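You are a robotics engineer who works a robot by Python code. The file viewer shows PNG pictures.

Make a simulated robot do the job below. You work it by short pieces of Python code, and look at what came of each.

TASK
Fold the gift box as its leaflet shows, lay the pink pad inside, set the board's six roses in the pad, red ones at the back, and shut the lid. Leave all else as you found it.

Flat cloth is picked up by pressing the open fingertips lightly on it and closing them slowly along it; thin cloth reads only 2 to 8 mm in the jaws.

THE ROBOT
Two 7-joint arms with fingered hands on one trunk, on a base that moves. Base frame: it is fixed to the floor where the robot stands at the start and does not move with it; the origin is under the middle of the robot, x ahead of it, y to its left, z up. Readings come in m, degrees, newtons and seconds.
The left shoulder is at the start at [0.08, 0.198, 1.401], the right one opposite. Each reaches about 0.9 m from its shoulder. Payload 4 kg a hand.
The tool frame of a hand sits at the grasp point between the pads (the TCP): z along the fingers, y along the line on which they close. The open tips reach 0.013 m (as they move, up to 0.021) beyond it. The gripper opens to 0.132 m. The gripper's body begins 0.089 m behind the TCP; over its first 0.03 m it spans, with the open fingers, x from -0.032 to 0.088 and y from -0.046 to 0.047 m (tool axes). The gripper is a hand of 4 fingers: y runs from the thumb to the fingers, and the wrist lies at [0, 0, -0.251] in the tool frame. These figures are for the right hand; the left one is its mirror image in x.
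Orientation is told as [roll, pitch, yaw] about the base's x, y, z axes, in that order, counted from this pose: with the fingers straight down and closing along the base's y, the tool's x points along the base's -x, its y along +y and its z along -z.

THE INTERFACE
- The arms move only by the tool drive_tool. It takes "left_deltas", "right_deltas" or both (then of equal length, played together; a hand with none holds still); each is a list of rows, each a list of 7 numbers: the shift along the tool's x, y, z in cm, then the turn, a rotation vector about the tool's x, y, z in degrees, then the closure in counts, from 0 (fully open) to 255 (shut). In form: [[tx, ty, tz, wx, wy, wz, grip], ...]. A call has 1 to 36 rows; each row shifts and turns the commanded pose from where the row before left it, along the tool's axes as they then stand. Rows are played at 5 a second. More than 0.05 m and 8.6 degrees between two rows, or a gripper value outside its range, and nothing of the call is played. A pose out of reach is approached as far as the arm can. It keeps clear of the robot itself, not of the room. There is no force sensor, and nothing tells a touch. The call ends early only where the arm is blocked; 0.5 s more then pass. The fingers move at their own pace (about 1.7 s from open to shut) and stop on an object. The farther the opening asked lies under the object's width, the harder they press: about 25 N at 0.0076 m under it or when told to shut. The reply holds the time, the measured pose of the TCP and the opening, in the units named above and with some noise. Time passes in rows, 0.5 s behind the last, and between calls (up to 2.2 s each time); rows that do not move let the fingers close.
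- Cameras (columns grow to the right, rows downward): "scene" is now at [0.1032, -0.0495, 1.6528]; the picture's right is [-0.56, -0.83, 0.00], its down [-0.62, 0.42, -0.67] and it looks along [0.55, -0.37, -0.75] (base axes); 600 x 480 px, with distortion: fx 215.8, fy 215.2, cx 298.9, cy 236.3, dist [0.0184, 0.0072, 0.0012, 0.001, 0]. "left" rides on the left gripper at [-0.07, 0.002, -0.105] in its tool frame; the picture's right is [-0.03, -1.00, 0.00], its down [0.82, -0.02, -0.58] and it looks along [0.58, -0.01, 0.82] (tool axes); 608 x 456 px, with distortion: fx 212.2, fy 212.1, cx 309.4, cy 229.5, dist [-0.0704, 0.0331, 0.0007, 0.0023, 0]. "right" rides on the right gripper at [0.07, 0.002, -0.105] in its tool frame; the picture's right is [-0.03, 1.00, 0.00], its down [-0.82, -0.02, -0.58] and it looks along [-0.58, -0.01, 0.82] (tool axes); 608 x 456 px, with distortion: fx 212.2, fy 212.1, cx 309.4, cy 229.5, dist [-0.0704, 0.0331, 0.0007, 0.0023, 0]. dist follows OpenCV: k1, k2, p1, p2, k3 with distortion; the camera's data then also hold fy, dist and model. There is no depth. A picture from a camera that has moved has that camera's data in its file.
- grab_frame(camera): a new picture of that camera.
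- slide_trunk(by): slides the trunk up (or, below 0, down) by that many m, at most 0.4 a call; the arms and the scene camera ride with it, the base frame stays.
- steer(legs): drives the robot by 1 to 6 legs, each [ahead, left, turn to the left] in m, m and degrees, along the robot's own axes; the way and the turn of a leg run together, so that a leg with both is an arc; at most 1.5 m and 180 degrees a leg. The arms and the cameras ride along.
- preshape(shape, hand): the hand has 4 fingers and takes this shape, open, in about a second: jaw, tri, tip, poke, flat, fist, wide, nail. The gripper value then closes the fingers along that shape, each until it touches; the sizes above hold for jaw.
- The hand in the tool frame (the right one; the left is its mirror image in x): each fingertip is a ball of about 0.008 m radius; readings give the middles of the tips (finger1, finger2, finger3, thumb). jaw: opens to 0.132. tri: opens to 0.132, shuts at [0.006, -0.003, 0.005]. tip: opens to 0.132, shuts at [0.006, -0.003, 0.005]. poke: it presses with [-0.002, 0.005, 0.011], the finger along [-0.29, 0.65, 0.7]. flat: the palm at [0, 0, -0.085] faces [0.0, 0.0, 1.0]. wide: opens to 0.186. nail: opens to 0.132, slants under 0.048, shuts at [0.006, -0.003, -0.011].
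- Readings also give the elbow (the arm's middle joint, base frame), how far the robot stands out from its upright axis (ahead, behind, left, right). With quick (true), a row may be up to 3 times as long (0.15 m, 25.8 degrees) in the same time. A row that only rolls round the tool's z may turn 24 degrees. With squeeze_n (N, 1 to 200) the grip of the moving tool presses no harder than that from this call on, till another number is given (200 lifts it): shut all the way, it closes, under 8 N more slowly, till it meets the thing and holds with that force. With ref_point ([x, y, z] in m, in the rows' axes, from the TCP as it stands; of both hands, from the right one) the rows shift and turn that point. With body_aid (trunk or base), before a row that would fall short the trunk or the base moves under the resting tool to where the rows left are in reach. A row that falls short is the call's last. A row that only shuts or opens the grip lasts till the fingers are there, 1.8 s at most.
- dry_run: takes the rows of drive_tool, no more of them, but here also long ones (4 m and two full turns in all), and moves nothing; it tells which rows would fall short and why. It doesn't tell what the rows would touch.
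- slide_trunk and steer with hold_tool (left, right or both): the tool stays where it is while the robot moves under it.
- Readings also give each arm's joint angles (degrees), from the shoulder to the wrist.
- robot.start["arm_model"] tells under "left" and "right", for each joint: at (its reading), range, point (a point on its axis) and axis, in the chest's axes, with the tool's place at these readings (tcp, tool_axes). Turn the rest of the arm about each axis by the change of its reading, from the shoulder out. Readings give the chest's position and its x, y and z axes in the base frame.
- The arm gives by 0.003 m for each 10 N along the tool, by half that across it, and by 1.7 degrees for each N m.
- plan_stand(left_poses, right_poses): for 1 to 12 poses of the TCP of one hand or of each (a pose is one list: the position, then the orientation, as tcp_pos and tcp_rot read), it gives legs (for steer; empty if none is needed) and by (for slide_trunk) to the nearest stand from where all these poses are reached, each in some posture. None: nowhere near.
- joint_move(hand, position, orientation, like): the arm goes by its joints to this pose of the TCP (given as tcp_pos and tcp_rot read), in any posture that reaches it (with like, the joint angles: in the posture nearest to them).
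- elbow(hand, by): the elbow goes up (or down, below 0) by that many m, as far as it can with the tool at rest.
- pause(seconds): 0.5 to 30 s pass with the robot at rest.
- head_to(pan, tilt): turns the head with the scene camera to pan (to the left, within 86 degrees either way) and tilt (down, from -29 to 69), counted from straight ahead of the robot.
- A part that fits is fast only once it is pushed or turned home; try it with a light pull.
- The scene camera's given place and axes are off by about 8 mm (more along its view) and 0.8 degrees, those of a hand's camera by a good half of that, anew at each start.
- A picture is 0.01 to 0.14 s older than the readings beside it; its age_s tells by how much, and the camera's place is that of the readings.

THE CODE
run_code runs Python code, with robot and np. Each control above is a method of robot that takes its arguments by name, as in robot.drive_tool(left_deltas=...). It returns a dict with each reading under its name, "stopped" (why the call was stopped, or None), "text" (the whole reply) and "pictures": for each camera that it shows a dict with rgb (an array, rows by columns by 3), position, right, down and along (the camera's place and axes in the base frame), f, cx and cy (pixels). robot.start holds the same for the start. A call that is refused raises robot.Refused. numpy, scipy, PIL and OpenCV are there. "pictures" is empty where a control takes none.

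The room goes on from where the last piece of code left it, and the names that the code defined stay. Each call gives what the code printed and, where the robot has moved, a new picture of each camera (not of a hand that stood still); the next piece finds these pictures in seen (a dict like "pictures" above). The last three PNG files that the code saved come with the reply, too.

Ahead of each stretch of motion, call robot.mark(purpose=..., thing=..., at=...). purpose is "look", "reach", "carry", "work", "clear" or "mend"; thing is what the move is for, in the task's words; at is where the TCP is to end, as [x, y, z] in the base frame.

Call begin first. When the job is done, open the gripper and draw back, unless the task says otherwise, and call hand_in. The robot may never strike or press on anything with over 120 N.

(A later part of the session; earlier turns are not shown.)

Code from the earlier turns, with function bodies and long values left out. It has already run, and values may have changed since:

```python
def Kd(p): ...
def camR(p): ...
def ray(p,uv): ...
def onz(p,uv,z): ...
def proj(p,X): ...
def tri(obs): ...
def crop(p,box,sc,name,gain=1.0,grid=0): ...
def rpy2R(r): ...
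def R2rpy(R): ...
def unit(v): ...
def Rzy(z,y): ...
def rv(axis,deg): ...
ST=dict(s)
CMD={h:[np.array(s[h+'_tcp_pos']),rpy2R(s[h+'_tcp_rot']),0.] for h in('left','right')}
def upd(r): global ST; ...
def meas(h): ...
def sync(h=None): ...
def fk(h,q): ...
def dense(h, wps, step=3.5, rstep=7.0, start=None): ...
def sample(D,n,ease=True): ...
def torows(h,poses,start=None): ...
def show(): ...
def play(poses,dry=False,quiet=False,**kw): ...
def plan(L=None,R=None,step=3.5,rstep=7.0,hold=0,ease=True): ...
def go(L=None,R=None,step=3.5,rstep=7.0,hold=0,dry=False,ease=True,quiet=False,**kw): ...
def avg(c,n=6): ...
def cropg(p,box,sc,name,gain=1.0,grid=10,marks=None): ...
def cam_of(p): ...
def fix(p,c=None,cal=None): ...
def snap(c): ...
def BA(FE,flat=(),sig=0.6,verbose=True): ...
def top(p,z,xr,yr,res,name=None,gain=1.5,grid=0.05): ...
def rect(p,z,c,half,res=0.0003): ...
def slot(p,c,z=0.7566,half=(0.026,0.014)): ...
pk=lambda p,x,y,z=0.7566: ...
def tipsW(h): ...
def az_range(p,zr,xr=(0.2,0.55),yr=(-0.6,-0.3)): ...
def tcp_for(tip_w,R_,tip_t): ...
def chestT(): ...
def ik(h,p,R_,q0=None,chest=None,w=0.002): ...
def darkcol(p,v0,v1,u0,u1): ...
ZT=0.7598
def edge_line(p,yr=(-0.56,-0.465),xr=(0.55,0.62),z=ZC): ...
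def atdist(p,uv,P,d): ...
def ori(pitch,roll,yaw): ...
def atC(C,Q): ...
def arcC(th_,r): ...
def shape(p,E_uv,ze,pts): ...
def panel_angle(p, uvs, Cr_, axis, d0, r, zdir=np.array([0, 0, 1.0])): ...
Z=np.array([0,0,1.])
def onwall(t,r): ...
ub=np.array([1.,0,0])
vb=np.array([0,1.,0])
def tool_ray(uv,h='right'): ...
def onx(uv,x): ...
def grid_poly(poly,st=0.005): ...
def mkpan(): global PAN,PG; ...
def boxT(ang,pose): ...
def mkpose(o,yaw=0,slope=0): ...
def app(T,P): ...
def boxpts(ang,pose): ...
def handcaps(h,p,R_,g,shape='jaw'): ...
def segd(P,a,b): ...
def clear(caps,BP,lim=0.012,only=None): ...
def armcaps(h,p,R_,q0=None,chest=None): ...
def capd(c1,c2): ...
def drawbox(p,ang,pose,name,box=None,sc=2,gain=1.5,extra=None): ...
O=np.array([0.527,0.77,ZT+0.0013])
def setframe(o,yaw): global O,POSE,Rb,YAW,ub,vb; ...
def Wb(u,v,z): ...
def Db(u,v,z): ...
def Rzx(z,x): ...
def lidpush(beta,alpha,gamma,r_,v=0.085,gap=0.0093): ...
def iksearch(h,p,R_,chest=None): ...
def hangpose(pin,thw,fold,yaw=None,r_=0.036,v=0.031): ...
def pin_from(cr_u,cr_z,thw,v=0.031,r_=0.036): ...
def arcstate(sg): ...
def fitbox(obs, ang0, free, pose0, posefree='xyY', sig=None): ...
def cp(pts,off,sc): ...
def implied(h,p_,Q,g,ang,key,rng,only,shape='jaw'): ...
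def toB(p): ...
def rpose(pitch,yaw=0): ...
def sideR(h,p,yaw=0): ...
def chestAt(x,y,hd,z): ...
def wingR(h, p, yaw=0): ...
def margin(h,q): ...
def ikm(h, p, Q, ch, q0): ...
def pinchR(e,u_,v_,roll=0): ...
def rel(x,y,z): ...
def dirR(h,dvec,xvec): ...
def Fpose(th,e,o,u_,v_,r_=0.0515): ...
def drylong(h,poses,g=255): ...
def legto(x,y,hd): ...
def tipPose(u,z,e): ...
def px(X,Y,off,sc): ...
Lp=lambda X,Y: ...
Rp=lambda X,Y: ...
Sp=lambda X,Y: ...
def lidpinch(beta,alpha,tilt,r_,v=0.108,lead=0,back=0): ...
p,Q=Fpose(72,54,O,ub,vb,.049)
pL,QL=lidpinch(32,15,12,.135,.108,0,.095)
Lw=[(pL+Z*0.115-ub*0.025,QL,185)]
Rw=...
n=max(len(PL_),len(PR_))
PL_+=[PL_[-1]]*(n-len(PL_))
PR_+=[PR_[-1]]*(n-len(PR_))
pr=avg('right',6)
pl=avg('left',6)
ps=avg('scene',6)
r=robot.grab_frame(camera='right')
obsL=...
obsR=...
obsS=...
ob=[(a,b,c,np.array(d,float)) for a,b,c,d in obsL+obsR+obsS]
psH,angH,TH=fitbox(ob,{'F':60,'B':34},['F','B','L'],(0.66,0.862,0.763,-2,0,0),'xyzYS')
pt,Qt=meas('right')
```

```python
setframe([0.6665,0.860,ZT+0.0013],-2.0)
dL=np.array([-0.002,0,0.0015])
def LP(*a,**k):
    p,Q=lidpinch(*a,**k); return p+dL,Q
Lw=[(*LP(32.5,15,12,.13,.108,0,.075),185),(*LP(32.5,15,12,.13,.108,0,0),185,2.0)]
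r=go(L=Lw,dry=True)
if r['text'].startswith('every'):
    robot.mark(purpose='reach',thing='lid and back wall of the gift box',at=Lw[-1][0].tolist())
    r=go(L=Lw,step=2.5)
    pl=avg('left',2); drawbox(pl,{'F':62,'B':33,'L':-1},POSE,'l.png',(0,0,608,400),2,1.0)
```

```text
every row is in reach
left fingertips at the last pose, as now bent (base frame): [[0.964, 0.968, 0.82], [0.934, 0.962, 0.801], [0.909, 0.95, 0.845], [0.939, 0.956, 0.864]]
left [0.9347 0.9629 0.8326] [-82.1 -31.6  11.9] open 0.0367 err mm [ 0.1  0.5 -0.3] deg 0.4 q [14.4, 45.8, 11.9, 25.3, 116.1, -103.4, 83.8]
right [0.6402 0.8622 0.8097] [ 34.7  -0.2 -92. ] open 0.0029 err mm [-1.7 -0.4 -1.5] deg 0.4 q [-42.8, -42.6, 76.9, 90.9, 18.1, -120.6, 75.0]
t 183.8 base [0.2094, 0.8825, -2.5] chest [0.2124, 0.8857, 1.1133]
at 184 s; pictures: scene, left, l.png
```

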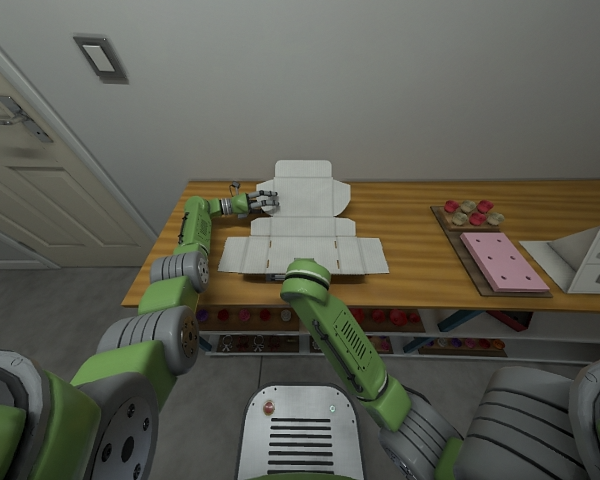

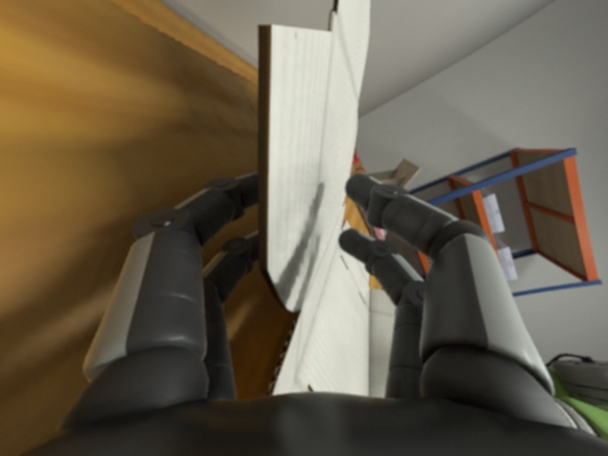

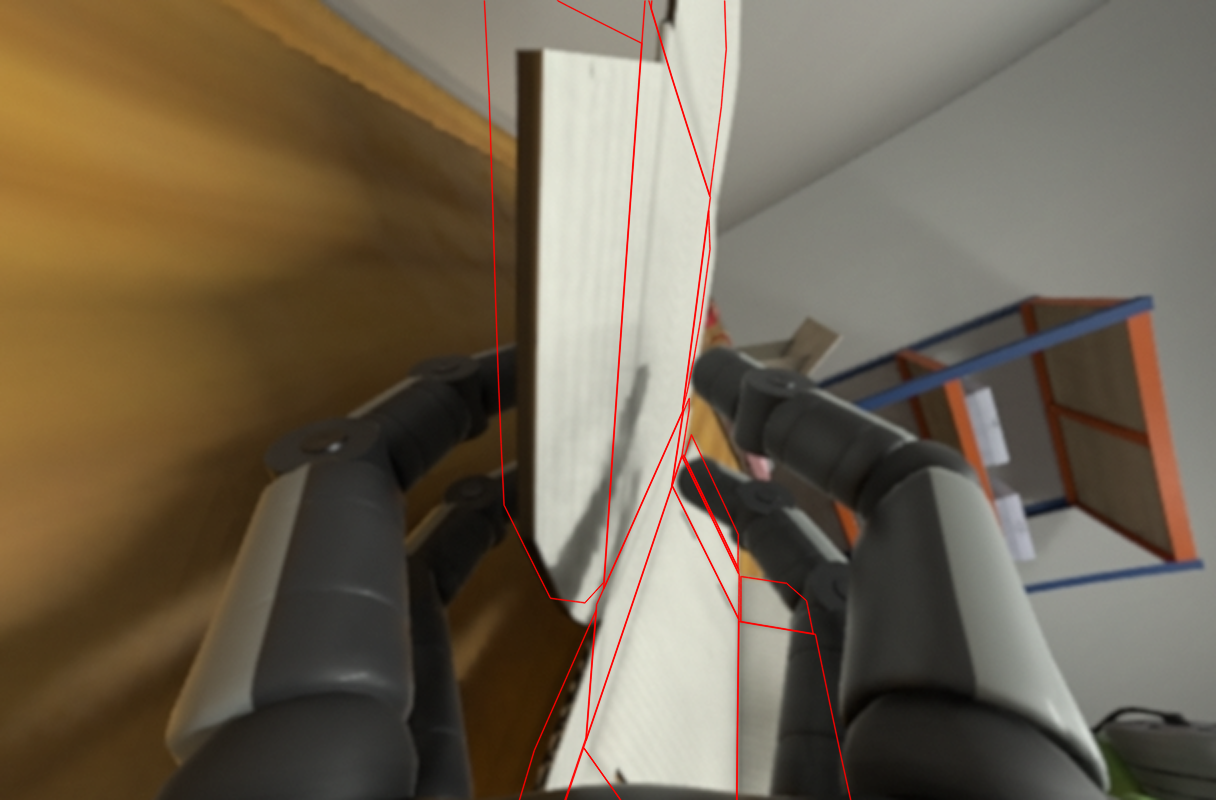

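```python
arcB=[(35,15,.13,0),(50,13,.13,1),(65,9,.1295,2),(80,4,.129,3),(95,-3,.1285,3),(110,-9,.1285,3),(124,-13,.1285,3),(137,-15,.1285,3)]
q_=np.array(ST['left_joint angles'])
for b,al,r_,ld in arcB:
    p,Q=LP(b,al,12,r_,.108,ld); q_,e,ea,ac=armcaps('left',p,Q,q_)
    print(b,q_.round(0),round(e,1),'wrist',toB(p-.251*Q[:,2]).round(3),'elbow',toB(ac[0][1]).round(3),clear(handcaps('left',p,Q,255)+ac,boxpts({'F':62,'B':b,'L':ld},POSE),0.02,only=['base','F','EFl','Sl','Il','EBl']),capd(handcaps('left',p,Q,255),handcaps('right',*CMD['right'])))
Lw=[(*LP(b,al,12,r_,.108,ld),255,1.6) for b,al,r_,ld in arcB]
r=go(L=Lw,dry=True)
```

```text
35 [  14.   44.   13.   27.  117. -103.   82.] 0.0 wrist [0.183 0.349 0.101] elbow [-0.108  0.276  0.169] {'EBl': (19.1, '+f1')} (236, '+t1/+f1')
50 [  15.   36.   17.   36.  124. -106.   72.] 0.0 wrist [0.162 0.351 0.097] elbow [-0.131  0.273  0.142] {} (212, '+t1/+f1')
65 [  16.   34.   15.   39.  134. -113.   61.] 0.0 wrist [0.154 0.354 0.086] elbow [-0.139  0.274  0.132] {} (191, '+t1/+f1')
80 [  16.   36.   13.   38.  145. -125.   51.] 0.0 wrist [0.154 0.357 0.078] elbow [-0.137  0.275  0.132] {} (173, '+t1/+f1')
95 [  16.   41.    9.   35.  157. -144.   46.] 0.0 wrist [0.165 0.357 0.079] elbow [-0.124  0.278  0.144] {} (154, '+t2/+f1')
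110 [  15.   38.   34.    3.  163. -163.   36.] 2.0 wrist [0.169 0.354 0.09 ] elbow [-0.111  0.28   0.204] {} (130, '-t3/+f1')
124 [  15.   27.   50.    3.  158. -163.   23.] 7.7 wrist [0.161 0.351 0.101] elbow [-0.138  0.273  0.197] {} (106, '-t3/+f1')
137 [  15.   19.   59.    3.  153. -163.    9.] 9.0 wrist [0.144 0.349 0.107] elbow [-0.159  0.268  0.193] {} (92, '-t3/+f1')
left hand would fall short: row 15, 16, 17, 18, 19 (row 15: joint 4, 5, 6 at its end (1 is at the shoulder); short by 0.005 m and 3.0 degrees; the last pose is in reach with the trunk moved by 0.1 m; with body_aid the robot looks for a place from which the rows are in reach)
left fingertips at the last pose, as now bent (base frame): [[0.734, 0.963, 0.882], [0.76, 0.955, 0.86], [0.731, 0.969, 0.819], [0.704, 0.978, 0.842]]
at 184 s; pictures: scene
```

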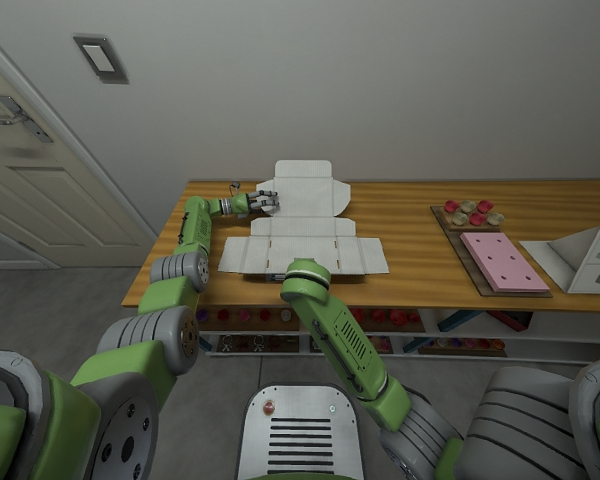

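```python
TI=1
Lw0=[(*LP(43,14,7,.13,.108,0),212,1.2),(*LP(51,13,TI,.13,.108,0),236,1.2)]
arcB=[(65,11,.1295,2),(80,9,.129,3),(95,6,.1285,3),(110,3,.1285,3),(124,0,.1285,3),(137,-3,.1285,3)]
q_=np.array(ST['left_joint angles'])
Lw=[(*LP(b,al,TI,r_,.108,ld),255,1.6) for b,al,r_,ld in arcB]
for p,Q,g,_ in Lw0+Lw:
    q_,e=ikm('left',p,Q,chestT(),q_); print(q_.round(0),round(e,1),'wrist',toB(p-.251*Q[:,2]).round(3))
r=go(L=Lw0+Lw,dry=True)
if r['text'].startswith('every'):
    robot.mark(purpose='work',thing='back wall of the gift box',at=Lw[-1][0].tolist())
    P0=plan(Lw0,ease=False)['left']; P0+=[(P0[-1][0],P0[-1][1],255.)]*2
    sv=list(CMD['left']); CMD['left']=list(P0[-1]); P1=plan(Lw)['left']; CMD['left']=sv
    r=play({'left':P0+P1},squeeze_n=200); print(ST['left_fingertips'])
    ps=avg('scene',3); pl=avg('left',2); pr=avg('right',2)
    drawbox(ps,{'F':62,'B':137,'L':0},POSE,'s.png',(190,170,420,330),5,1.2)
```

```text
[  15.   45.   13.   28.  119. -109.   78.] 0.0 wrist [0.187 0.354 0.115]
[  15.   45.   14.   29.  120. -115.   75.] 0.0 wrist [0.191 0.356 0.135]
[  16.   35.   20.   39.  126. -117.   66.] 0.0 wrist [0.164 0.358 0.134]
[  17.   27.   24.   47.  132. -120.   56.] 0.0 wrist [0.138 0.36  0.129]
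[  17.   22.   26.   51.  138. -126.   46.] 0.0 wrist [0.119 0.361 0.121]
[  18.   10.   54.   27.  142. -134.   28.] 0.0 wrist [0.102 0.363 0.113]
[  19.    6.   58.   26.  145. -140.   17.] 0.0 wrist [0.087 0.363 0.104]
[  19.    2.   61.   26.  146. -146.    6.] 0.0 wrist [0.074 0.363 0.097]
every row is in reach
left fingertips at the last pose, as now bent (base frame): [[0.735, 0.965, 0.883], [0.763, 0.963, 0.859], [0.73, 0.967, 0.82], [0.702, 0.969, 0.843]]
left [0.7327 0.9706 0.8535] [ 87.6 -39.9 176.8] open 0.0179 err mm [0.1 0.9 3.1] deg 0.2 q [19.4, 13.5, 24.0, 63.6, 151.6, -146.6, 20.2]
right [0.6405 0.8624 0.8105] [ 34.7  -0.1 -91.9] open 0.0029 err mm [-1.4 -0.2 -0.7] deg 0.3 q [-42.6, -42.3, 76.7, 90.7, 18.1, -120.2, 74.7]
t 188.6 base [0.2093, 0.8825, -2.5] chest [0.2122, 0.8849, 1.1125]
[[-0.0184, 0.005, -0.0009], [0.0184, 0.0047, 0.0002], [0.0183, -0.0072, -0.0003], [-0.0182, -0.0084, -0.0003]]
at 189 s; pictures: scene, left, s.png
```

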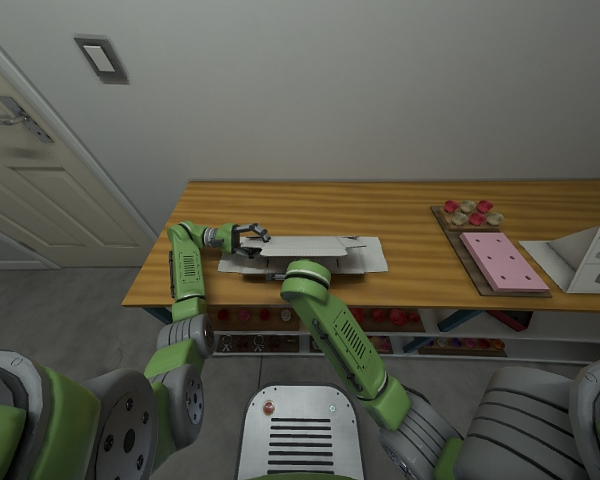

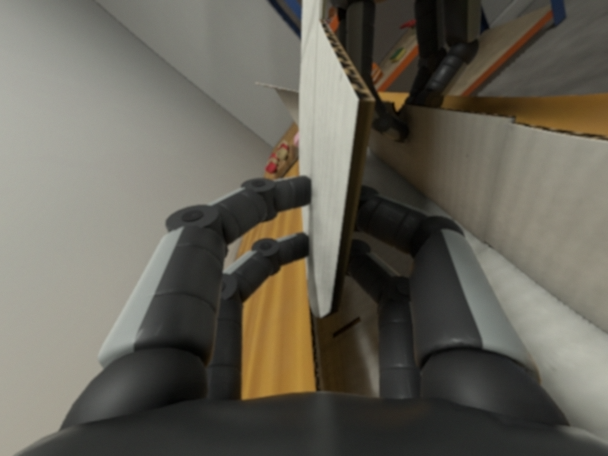

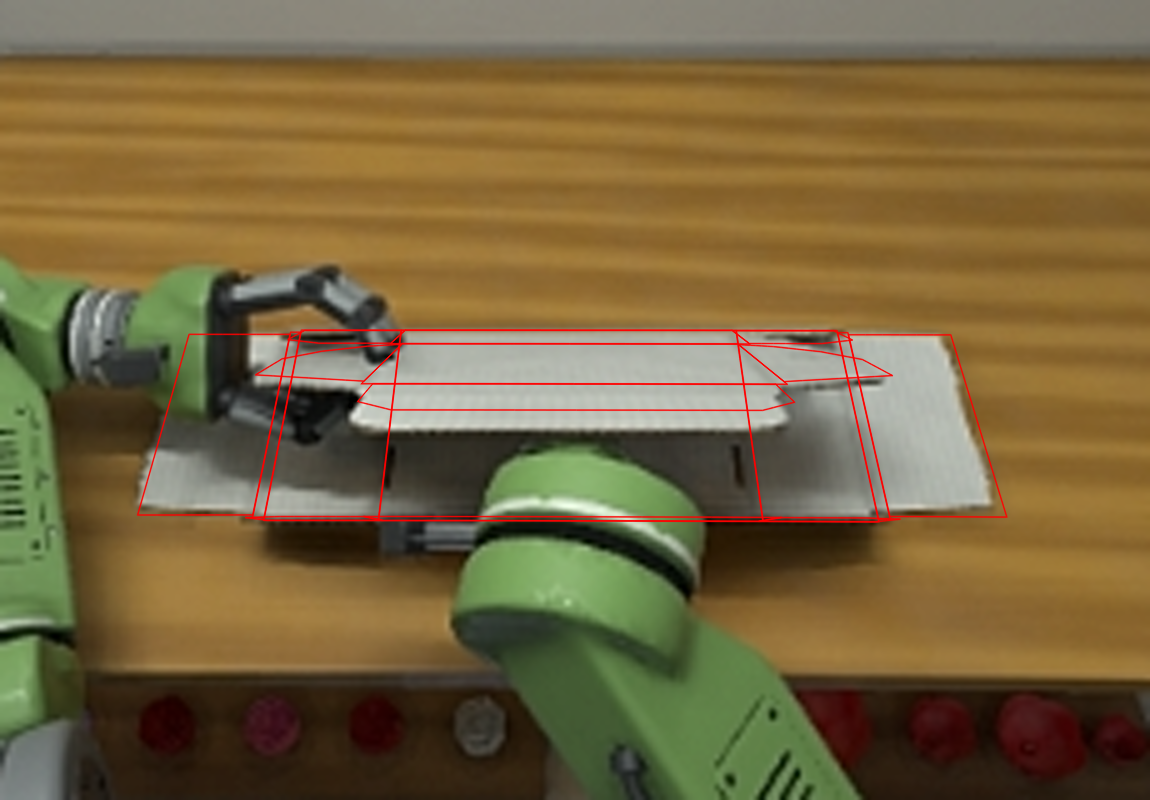

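```python
Lw=[(*LP(124,0,TI,.129,.108,2),255,1.6),(*LP(110,3,TI,.1295,.108,1),255,1.6),(*LP(100,5,TI,.13,.108,0),200,1.6),(*LP(88,6,TI,.13,.108,0),90,1.6)]
PL_=[tuple(CMD['left'])]*5+plan(Lw)['left']
n=len(PL_); pR,QR,_=CMD['right']
PR_=[(pR,QR,255.)]*(n-1)+[(pR+Z*.001*i,QR,g) for i,g in enumerate((215,175,135,95,70,70))]; PL_+=[PL_[-1]]*(len(PR_)-n)
robot.mark(purpose='work',thing='back wall of the gift box',at=Lw[-1][0].tolist())
r=play({'left':PL_,'right':PR_})
ps=avg('scene',3); pl=avg('left',2); pr=avg('right',2)
drawbox(ps,{'F':90,'B':90,'L':0},POSE,'s.png',(190,130,420,310),5,1.2); drawbox(pl,{'F':90,'B':90,'L':0},POSE,'l.png',(0,0,608,400),2,1.0); drawbox(pr,{'F':90,'B':90,'L':0},POSE,'r.png',(100,0,608,400),2.2,1.2)
```

```text
left [0.8327 0.9676 0.8915] [-113.4  -87.7   27.4] open 0.0844 err mm [ 2.3  1.3 -1. ] deg 0.1 q [17.2, 26.4, 23.7, 48.1, 136.9, -125.8, 54.9]
right [0.6413 0.8617 0.8162] [ 34.7  -0.3 -92.1] open 0.0927 err mm [-0.6 -0.9 -0. ] deg 0.4 q [-42.9, -42.4, 77.9, 90.5, 18.7, -121.7, 75.5]
t 193.5 base [0.2094, 0.8825, -2.5] chest [0.2125, 0.885, 1.1123]
at 194 s; pictures: scene, right, left, s.png, l.png, r.png
```

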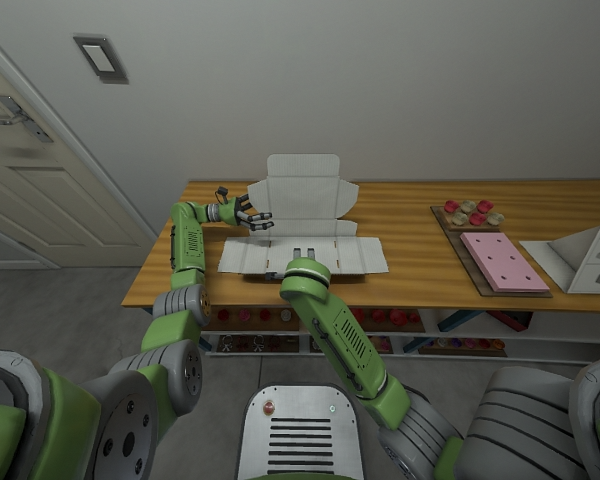

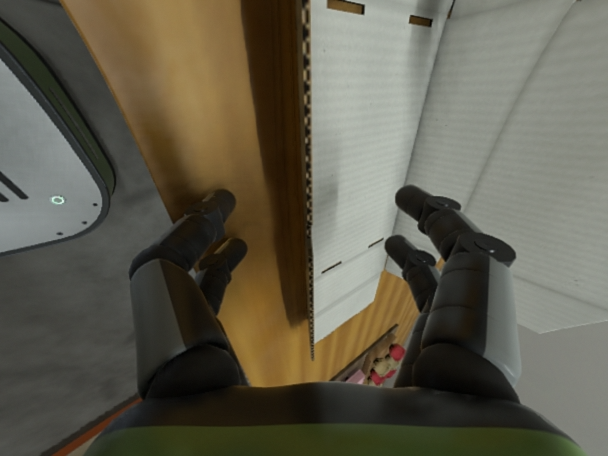

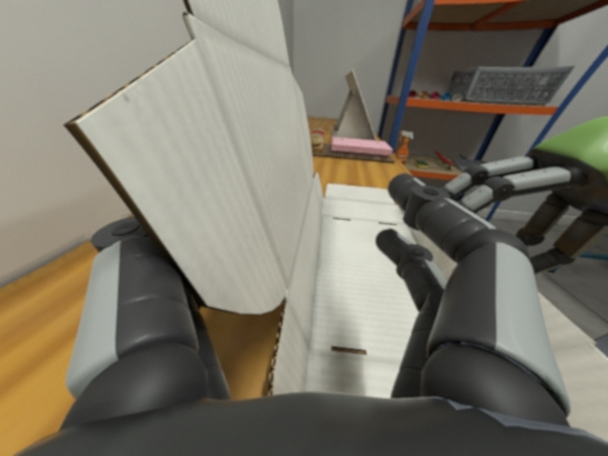

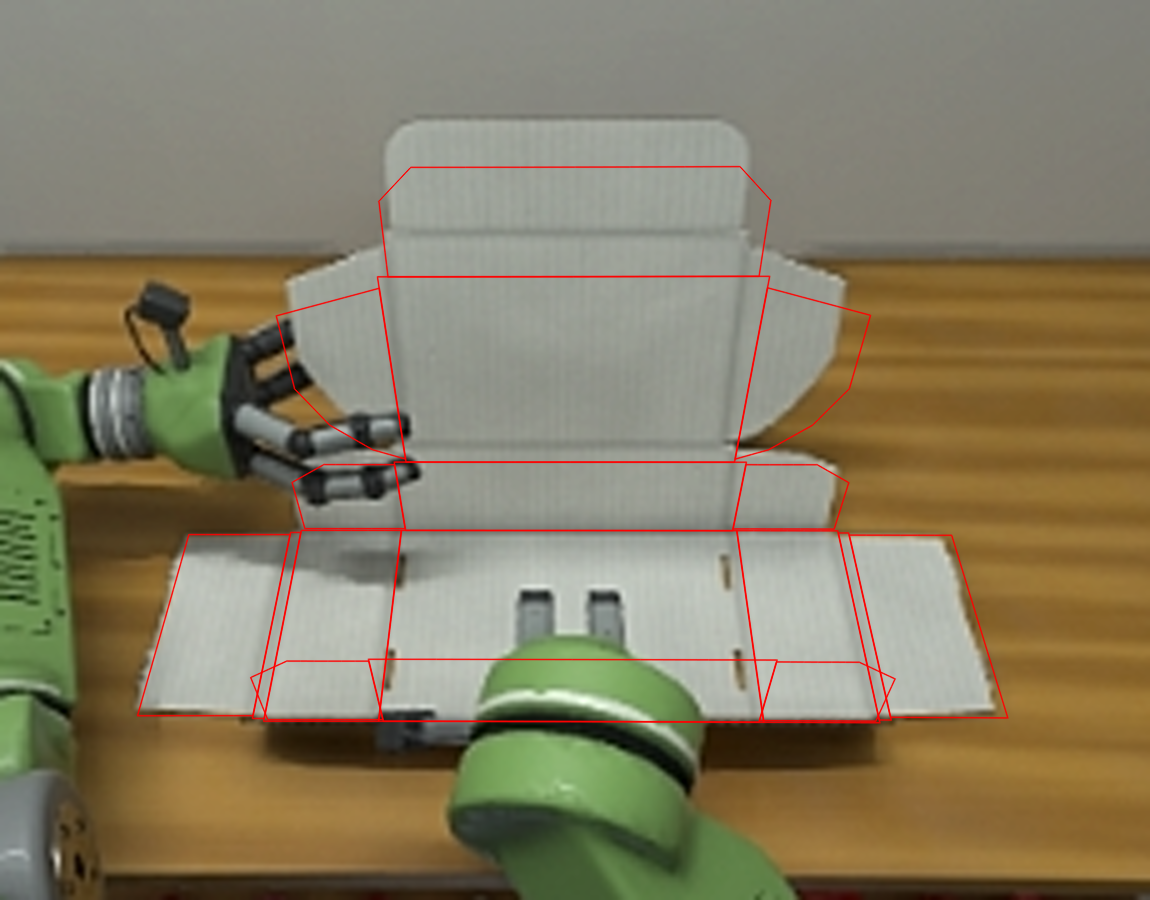

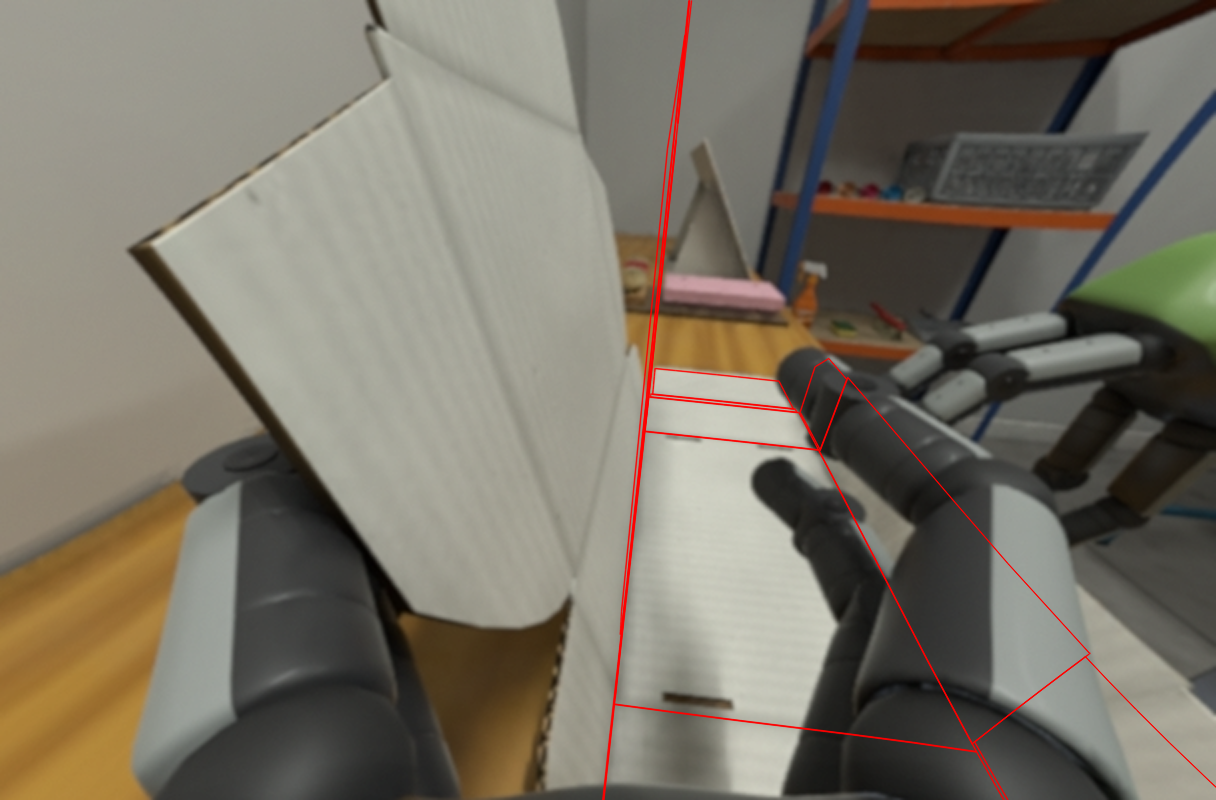

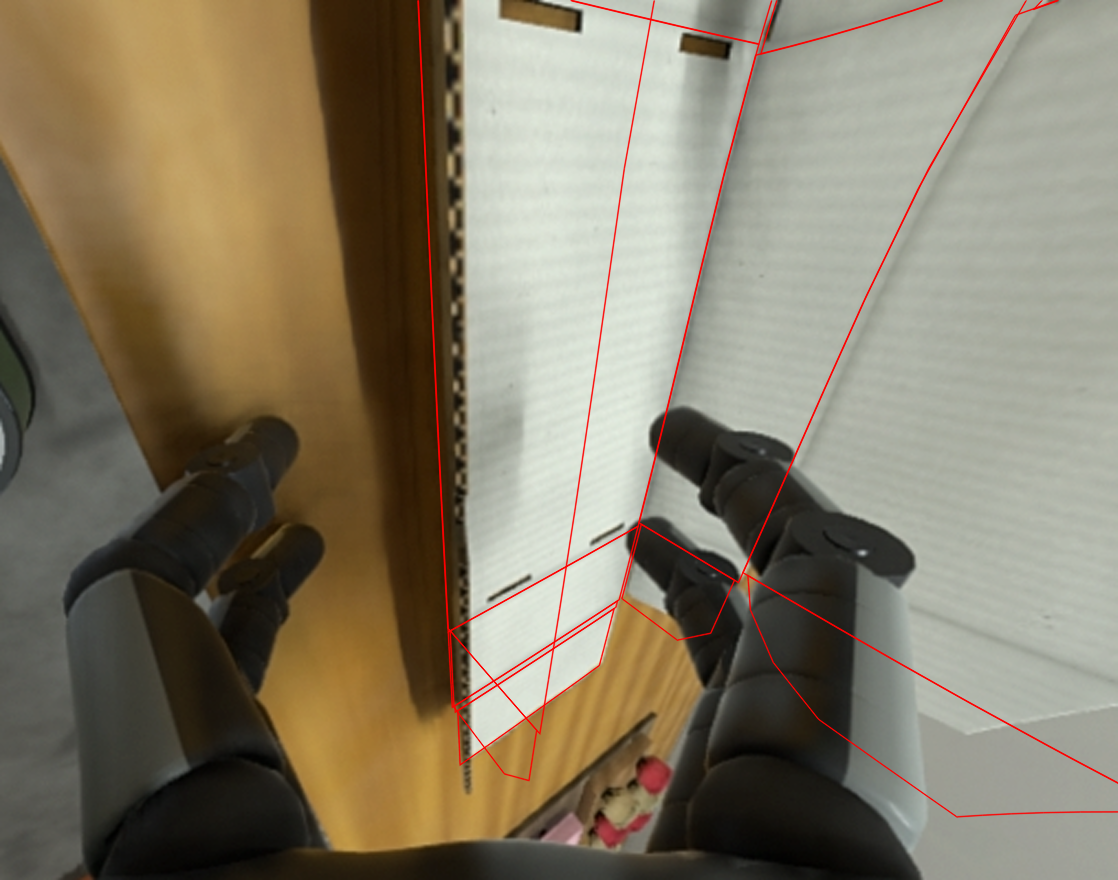

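```python
Lp=lambda X,Y:px(X,Y,(0,0),2); Rp=lambda X,Y:px(X,Y,(100,0),2.2); Sp=lambda X,Y:px(X,Y,(190,130),5)
obsL=[(pl,'base',(.12,.116),Lp(698,701)),(pl,'base',(.12,-.116),Lp(683,437)),(pl,'base',(.038,-.116),Lp(775,446)),(pl,'B',(.2305,.113),Lp(573,583)),(pl,'Dl',(.3555,.174),Lp(150,244)),(pl,'L',(.3835,.111),Lp(373,28)),(pl,'Ir',(.154,-.276),Lp(654,367)),(pl,'EBr',(.21,-.192),Lp(635,345))]
obsS=[(ps,'Il',(.004,.276),Sp(137,712)),(ps,'Ir',(.154,-.276),Sp(943,537)),(ps,'Ir',(.004,-.276),Sp(995,712)),(ps,'Dl',(.3555,.174),Sp(286,282)),(ps,'Dr',(.3555,-.174),Sp(846,282)),(ps,'B',(.2305,-.113),Sp(734,443)),(ps,'T',(.4525,0),Sp(566,121)),(ps,'L',(.3835,0),Sp(566,232))]
obsR=[(pr,'base',(.038,.116),Rp(540,12)),(pr,'base',(.12,.116),Rp(705,46)),(pr,'F',(-.072,.012,0),Rp(461,495)),(pr,'EFr',(-.07,-.167,0),Rp(468,790)),(pr,'base',(.038,-.116),Rp(510,588)),(pr,'base',(.12,-.116),Rp(607,534)),(pr,'Dr',(.3555,-.174),Rp(968,733))]
psH,angH,TH=fitbox(obsL+obsS+obsR,{'F':60,'B':75},['F','B','L','Dl'],(0.666,0.86,0.761,-2,0,0),'xyzY')
a_=fitbox(obsL,{'F':60,'B':75},['B','L'],(0.666,0.86,0.761,-2,0,0),'xyz'); print(clear(handcaps('left',*meas('left'),90),boxpts(a_[1],a_[2]),0.02))
a_=fitbox(obsR,{'F':60,'B':75},['F','B'],(0.666,0.86,0.761,-2,0,0),'xyz')
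print(ST['left_fingertips'])
```

```text
pose [ 0.6682  0.8608  0.7581 -1.3666  0.      0.    ] {'F': 63.0, 'B': 74.0, 'L': 2.1, 'Dl': 3.1} res [3.6 2.2 2.4 4.5 7.2 0.1 1.8 4.5 0.8 0.7 1.  0.4 1.2 0.7 0.9 0.1 5.3 4.6 1.1 2.7 2.1 1.7 0.6]
pose [ 0.6667  0.858   0.7577 -2.      0.      0.    ] {'B': 73.2, 'L': 1.8} res [0.8 1.4 1.7 0.2 1.  9.  1.1 4. ]
{'L': (4.4, '-f3'), 'Dl': (-6.7, '-f1')}
pose [ 0.6702  0.8623  0.7598 -2.      0.      0.    ] {'F': 61.1, 'B': 74.5} res [0.4 0.6 3.7 3.4 0.9 0.5 0.9]
[[-0.0178, 0.0514, 0.0046], [0.0177, 0.0501, 0.0049], [0.0186, -0.0515, 0.0054], [-0.0189, -0.0496, 0.0062]]
at 194 s; pictures: none, as the robot has not moved
```

```python
setframe([0.668,0.861,ZT+0.0013],-1.8)
for dz in(0,0.05,0.08,0.10):
    c_,cR_=chestT(); ch=(c_+Z*dz,cR_)
    q_,e=ikm('right',*Fpose(136,117,O,ub,vb,.049),ch,np.array([-20,28,45,14,72,-151,84.])); q2,e2=ikm('left',*LP(74,10,1,.13,.108,0),ch,np.array(ST['left_joint angles'])); q3,e3=ikm('left',*LP(150,-10,1,.128,.108,0),ch,np.array([19,2,61,26,146,-146,6.]))
    q4,e4=ikm('left',Wb(.079,.2,.032),sideR('left',14),ch,np.array([30,19,33,23,129,-151,39.]))
    print(round(ch[0][2],3),q_.round(0),round(e,1),q2.round(0),round(e2,1),q3.round(0),round(e3,1),q4.round(0),round(e4,1))
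cR=handcaps('right',*Fpose(136,117,O,ub,vb,.049),255); print(capd(cR,handcaps('left',*LP(74,10,1,.13,.108,0),255)),clear(cR,boxpts({'F':136,'B':74},POSE),0.04,only=['B','L','T']))
```

```text
1.112 [ -20.   28.   68.    2.   85. -164.   97.] 16.9 [  16.   30.   22.   45.  129. -119.   63.] 0.0 [  19.    0.   65.   24.  143. -151.   -2.] 0.0 [  28.   15.   49.   22.  139. -155.   55.] 0.0
1.162 [ -20.   32.   57.    2.   79. -158.   91.] 0.1 [  16.   32.   21.   35.  128. -118.   53.] 0.0 [  19.    5.   53.   25.  139. -149.  -10.] 0.0 [  28.   21.   36.   24.  132. -150.   44.] 0.0
1.192 [ -20.   31.   50.    9.   76. -155.   88.] 0.0 [  16.   35.   16.   30.  127. -118.   47.] 0.0 [  19.    8.   46.   26.  136. -147.  -16.] 0.0 [  28.   26.   25.   25.  127. -146.   37.] 0.0
1.212 [ -20.   31.   45.   13.   74. -153.   86.] 0.0 [  16.   39.   11.   27.  126. -118.   42.] 0.0 [  19.   11.   40.   26.  134. -145.  -20.] 0.0 [  28.   31.   16.   26.  124. -144.   32.] 0.0
(61, 'cam/+t1') {'L': (20.5, 'wrist'), 'T': (17.6, 'wrist')}
at 194 s; pictures: none, as the robot has not moved
```

```python
robot.mark(purpose='work',thing='front wall of the gift box',at=Fpose(136,117,O,ub,vb,.048)[0].tolist())
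r=upd(robot.slide_trunk(by=0.09,hold_tool='both')); print(r['stopped'])
dL=np.array([-0.001,0,0.001])
Lw=[(*LP(75,9,1,.13,.108,0),255)]; Rw=[(*Fpose(63,64,O,ub,vb,.052),255)]
Rw2=[(*Fpose(th,e,O,ub,vb,r_),255,1.0) for th,e,r_ in[(72,80,.051),(83,95,.0495),(94,107,.0485),(105,113,.048),(116,115,.048),(127,116,.048),(137,117,.048)]]
r=go(L=Lw,R=Rw+Rw2,dry=True)
if r['text'].startswith('every'):
    r=go(L=Lw,R=Rw,hold=2,quiet=True); print(ST['left_opening'],ST['right_opening'],ST['right_fingertips'])
    r=go(R=Rw2,rstep=6); 
    pr=avg('right',2); drawbox(pr,{'F':136,'B':75},POSE,'r.png',(100,0,608,400),2.2,1.2)
    pl=avg('left',2); drawbox(pl,{'F':136,'B':75},POSE,'l.png',(0,0,608,400),2,1.0)
```

```text
None
every row is in reach
left fingertips at the last pose, as now bent (base frame): [[0.917, 0.971, 0.892], [0.907, 0.971, 0.857], [0.81, 0.958, 0.884], [0.82, 0.957, 0.919]]
right fingertips at the last pose, as now bent (base frame): [[0.752, 0.877, 0.767], [0.752, 0.841, 0.767], [0.653, 0.843, 0.818], [0.653, 0.88, 0.819]]
0.0213 0.015 [[0.0185, 0.0117, 0.0056], [-0.0183, 0.0122, 0.0058], [-0.0175, -0.013, 0.006], [0.0192, -0.0206, 0.0052]]
left [0.8621 0.9687 0.8884] [-84.6 -74.9   1.9] open 0.0214 err mm [0.7 1.8 0.6] deg 0.1 q [16.7, 35.4, 18.8, 26.1, 128.1, -119.8, 45.9]
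right [0.7053 0.861  0.8013] [-27.7  -0.4 -91.3] open 0.0025 err mm [0.4 1.2 3.9] deg 0.9 q [-20.2, 31.9, 51.2, 6.8, 76.9, -156.4, 89.1]
t 202.8 base [0.2093, 0.8826, -2.5] chest [0.2127, 0.8867, 1.1895]
at 203 s; pictures: scene, right, left, r.png, l.png
```

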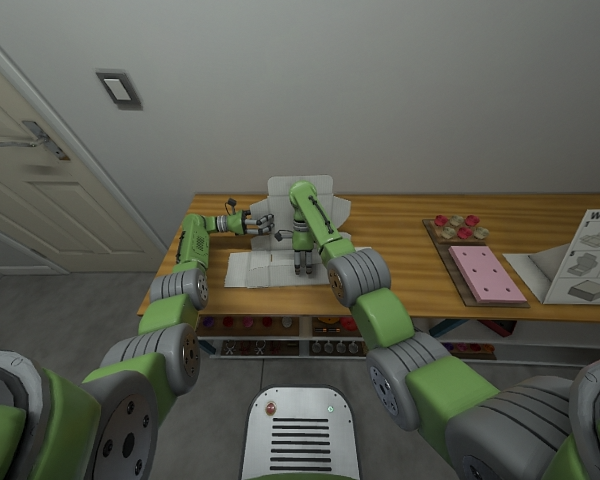

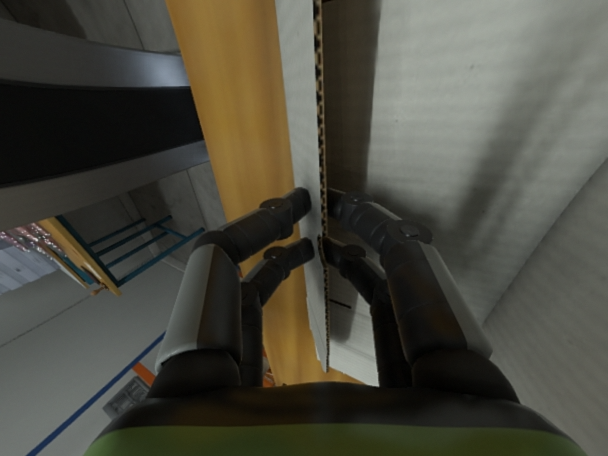

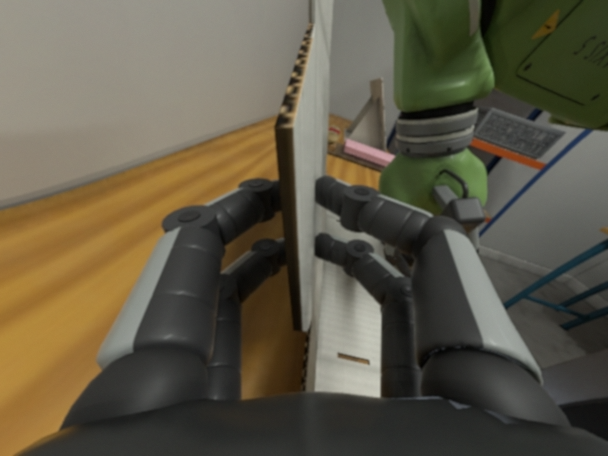

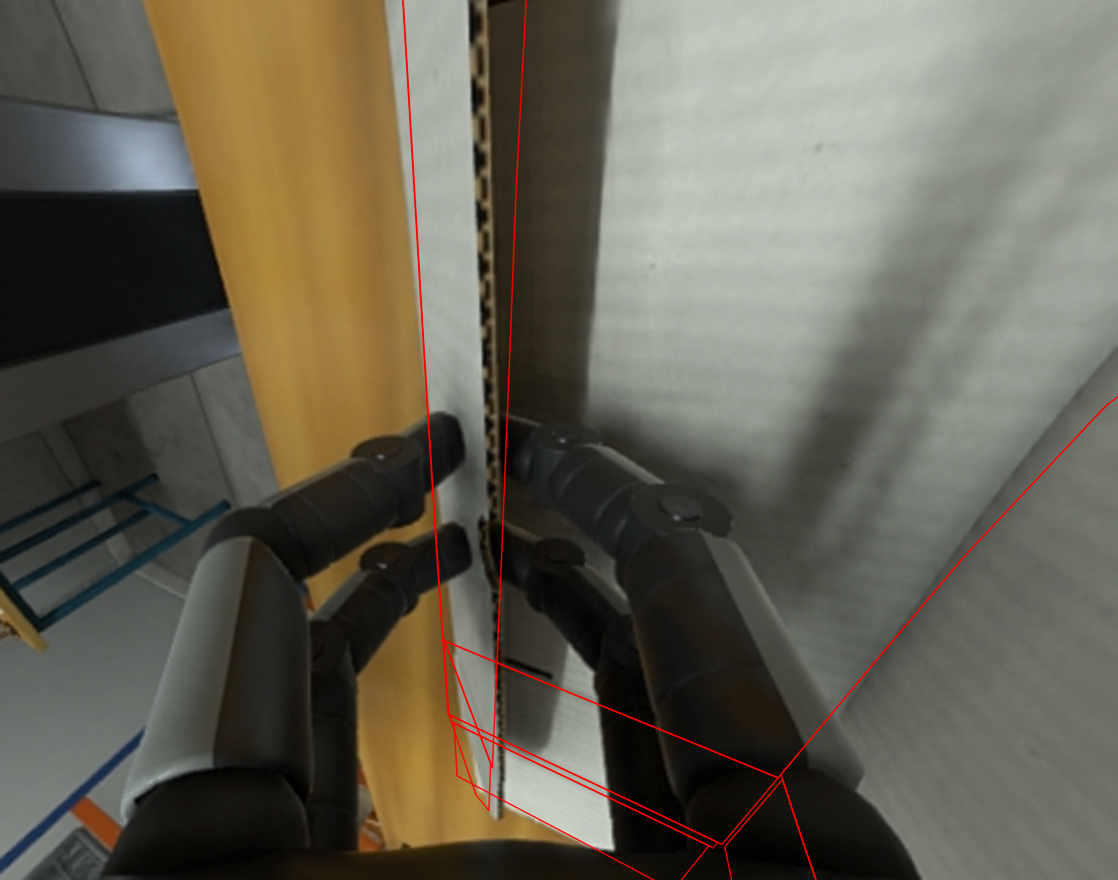

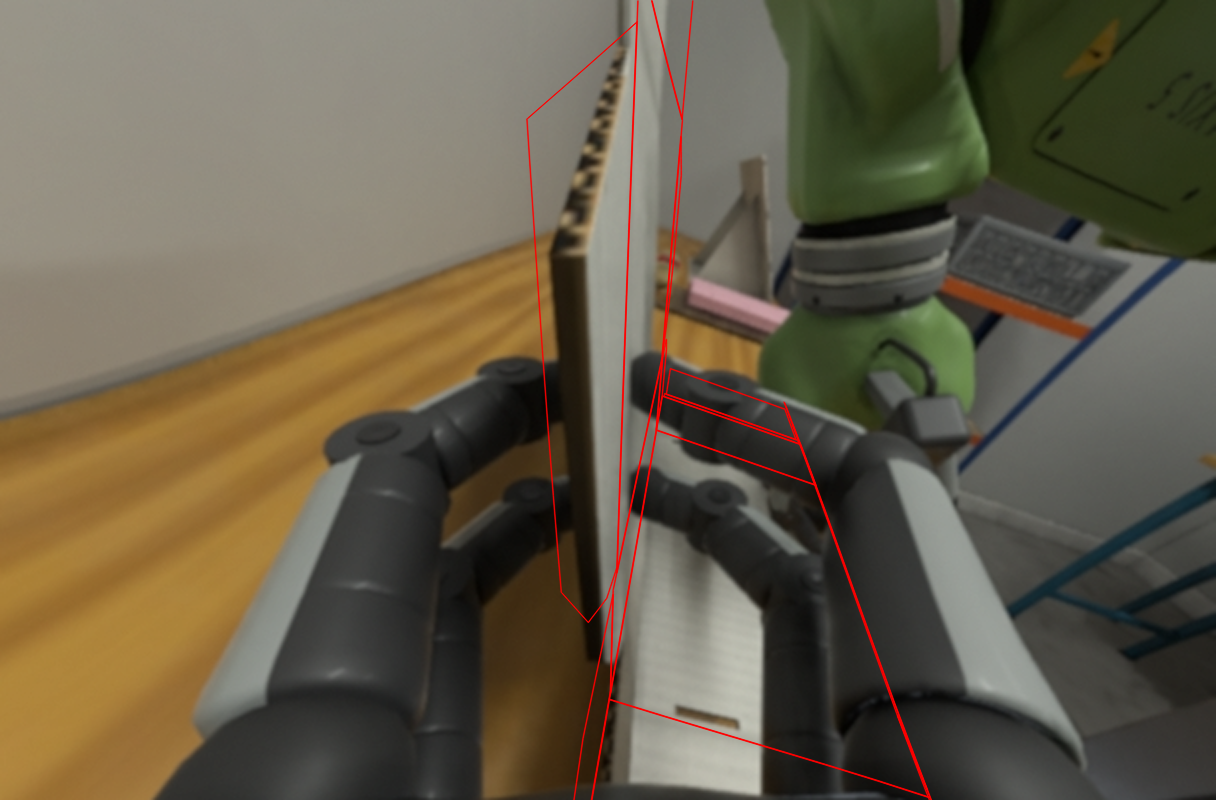

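```python
r=upd(robot.pause(seconds=12)); print(ST['right_fingertips'],ST['left_fingertips'])
Rw=[(*Fpose(th,e,O,ub,vb,r_),g,1.0) for th,e,r_,g in[(125,113,.049,255),(112,105,.050,255),(100,97,.052,255),(92,90,.056,170),(88,86,.060,100)]]
robot.mark(purpose='clear',thing='front wall of the gift box',at=Rw[-1][0].tolist())
r=go(R=Rw,rstep=7,hold=1)
ps=avg('scene',3); pr=avg('right',3); drawbox(pr,{'F':90,'B':75},POSE,'r.png',(100,0,608,400),2.2,1.2)
drawbox(ps,{'F':90,'B':75,'L':0},POSE,'s.png',(190,150,420,310),5,1.2)
```

```text
[[0.018, 0.0035, 0.0044], [-0.0185, 0.0056, 0.0045], [-0.0172, -0.0074, 0.0038], [0.0191, -0.0088, 0.0038]] [[-0.0185, 0.0058, -0.001], [0.0176, 0.0054, -0.0023], [0.0182, -0.008, -0.0003], [-0.0187, -0.0079, 0.0004]]
left [0.8626 0.9687 0.8886] [-84.6 -74.7   1.9] open 0.021 err mm [1.2 1.8 0.8] deg 0.3 q [16.7, 35.9, 18.2, 25.7, 128.1, -119.9, 45.4]
right [0.6663 0.8612 0.8248] [  3.5  -0.3 -91.3] open 0.073 err mm [ 0.7  0.1 -0.3] deg 0.8 q [-28.0, -19.3, 83.3, 48.9, 53.2, -141.8, 81.9]
t 217.3 base [0.2094, 0.8825, -2.5] chest [0.2127, 0.8857, 1.1909]
at 217 s; pictures: scene, right, r.png, s.png
```

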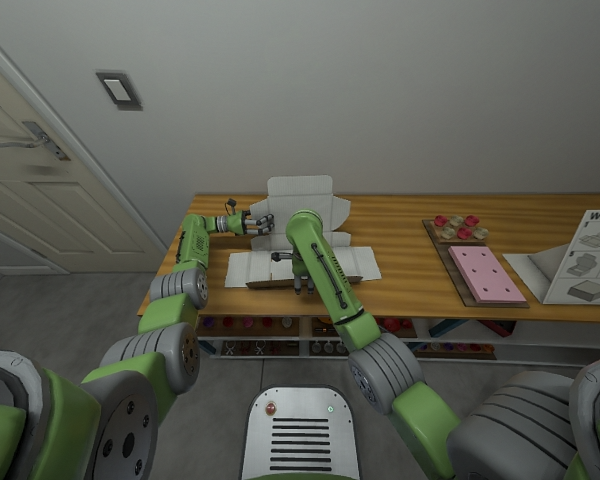

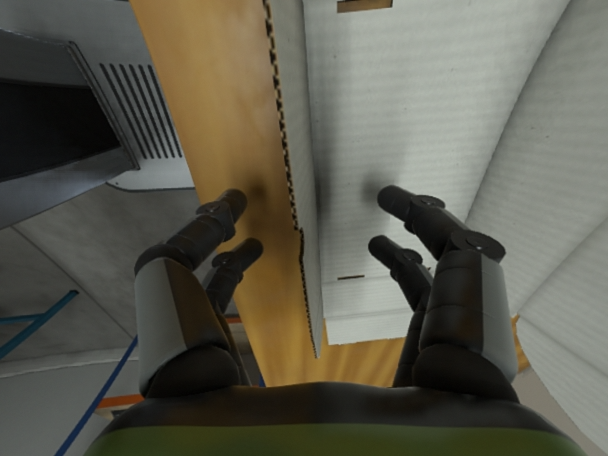

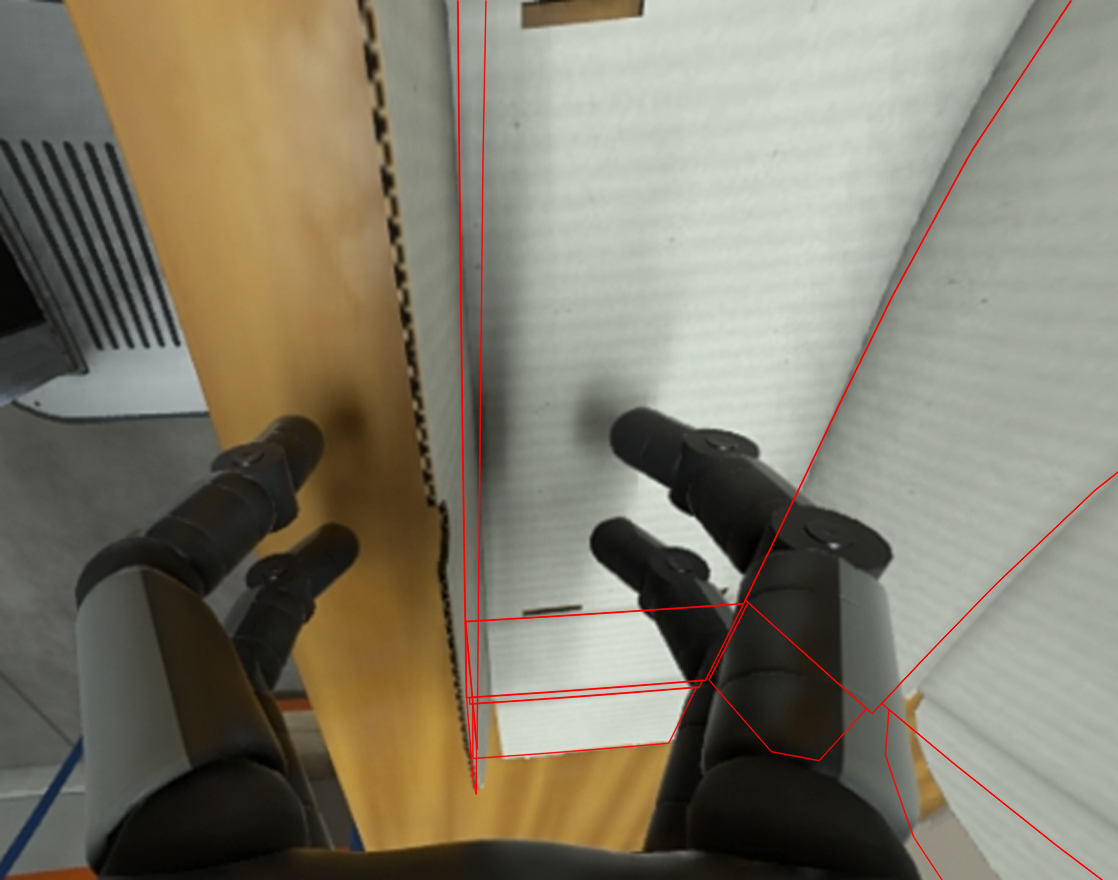

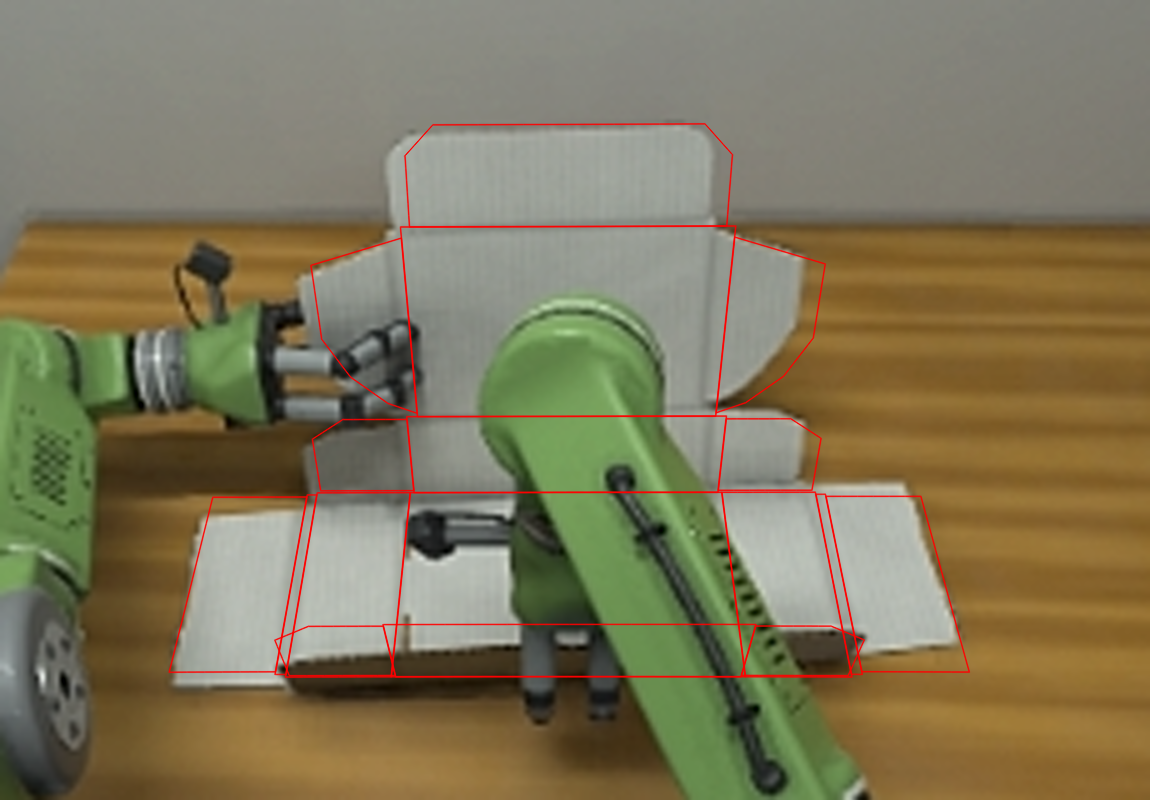

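```python
Rp=lambda X,Y:px(X,Y,(100,0),2.2); Sp=lambda X,Y:px(X,Y,(190,150),5)
obsS=[(ps,'Il',(.004,.276),Sp(171,687)),(ps,'Il',(.154,.276),Sp(202,515)),(ps,'Ir',(.154,-.276),Sp(904,484)),(ps,'Ir',(.004,-.276),Sp(957,644)),(ps,'Dl',(.3555,.174),Sp(298,277)),(ps,'Dr',(.3555,-.174),Sp(803,259)),(ps,'B',(.2305,-.113),Sp(708,405)),(ps,'base',(.038,.116),Sp(406,632))]
obsR=[(pr,'base',(.038,.116),Rp(583,10)),(pr,'F',(-.072,.012,0),Rp(431,503)),(pr,'F',(-.072,-.012,0),Rp(443,572)),(pr,'EFr',(-.07,-.167,0),Rp(474,780)),(pr,'base',(.038,-.116),Rp(553,610)),(pr,'Ir',(.004,-.276),Rp(501,758)),(pr,'B',(.2305,-.113),Rp(920,690))]
psH,angH,TH=fitbox(obsS+obsR,{'F':78,'B':75},['F','B','L'],(0.668,0.86,0.761,2,0,0),'xyzY')
a_=fitbox(obsR,{'F':78,'B':75},['F','B'],(0.666,0.86,0.761,2,0,0),'xyzY')
drawbox(pr,angH,TH,'r.png',(100,0,608,400),2.2,1.2)
```

```text
pose [0.6708 0.8553 0.7599 2.0346 0.     0.    ] {'F': 78.5, 'B': 68.5, 'L': 11.1} res [0.7 0.2 1.1 1.3 0.2 0.7 0.4 0.3 0.2 0.2 0.8 6.2 0.7 0.4 1.4]
pose [0.6708 0.8553 0.7599 2.0467 0.     0.    ] {'F': 78.5, 'B': 68.5} res [0.2 0.2 0.8 6.2 0.8 0.4 1.3]
at 217 s; pictures: r.png
```

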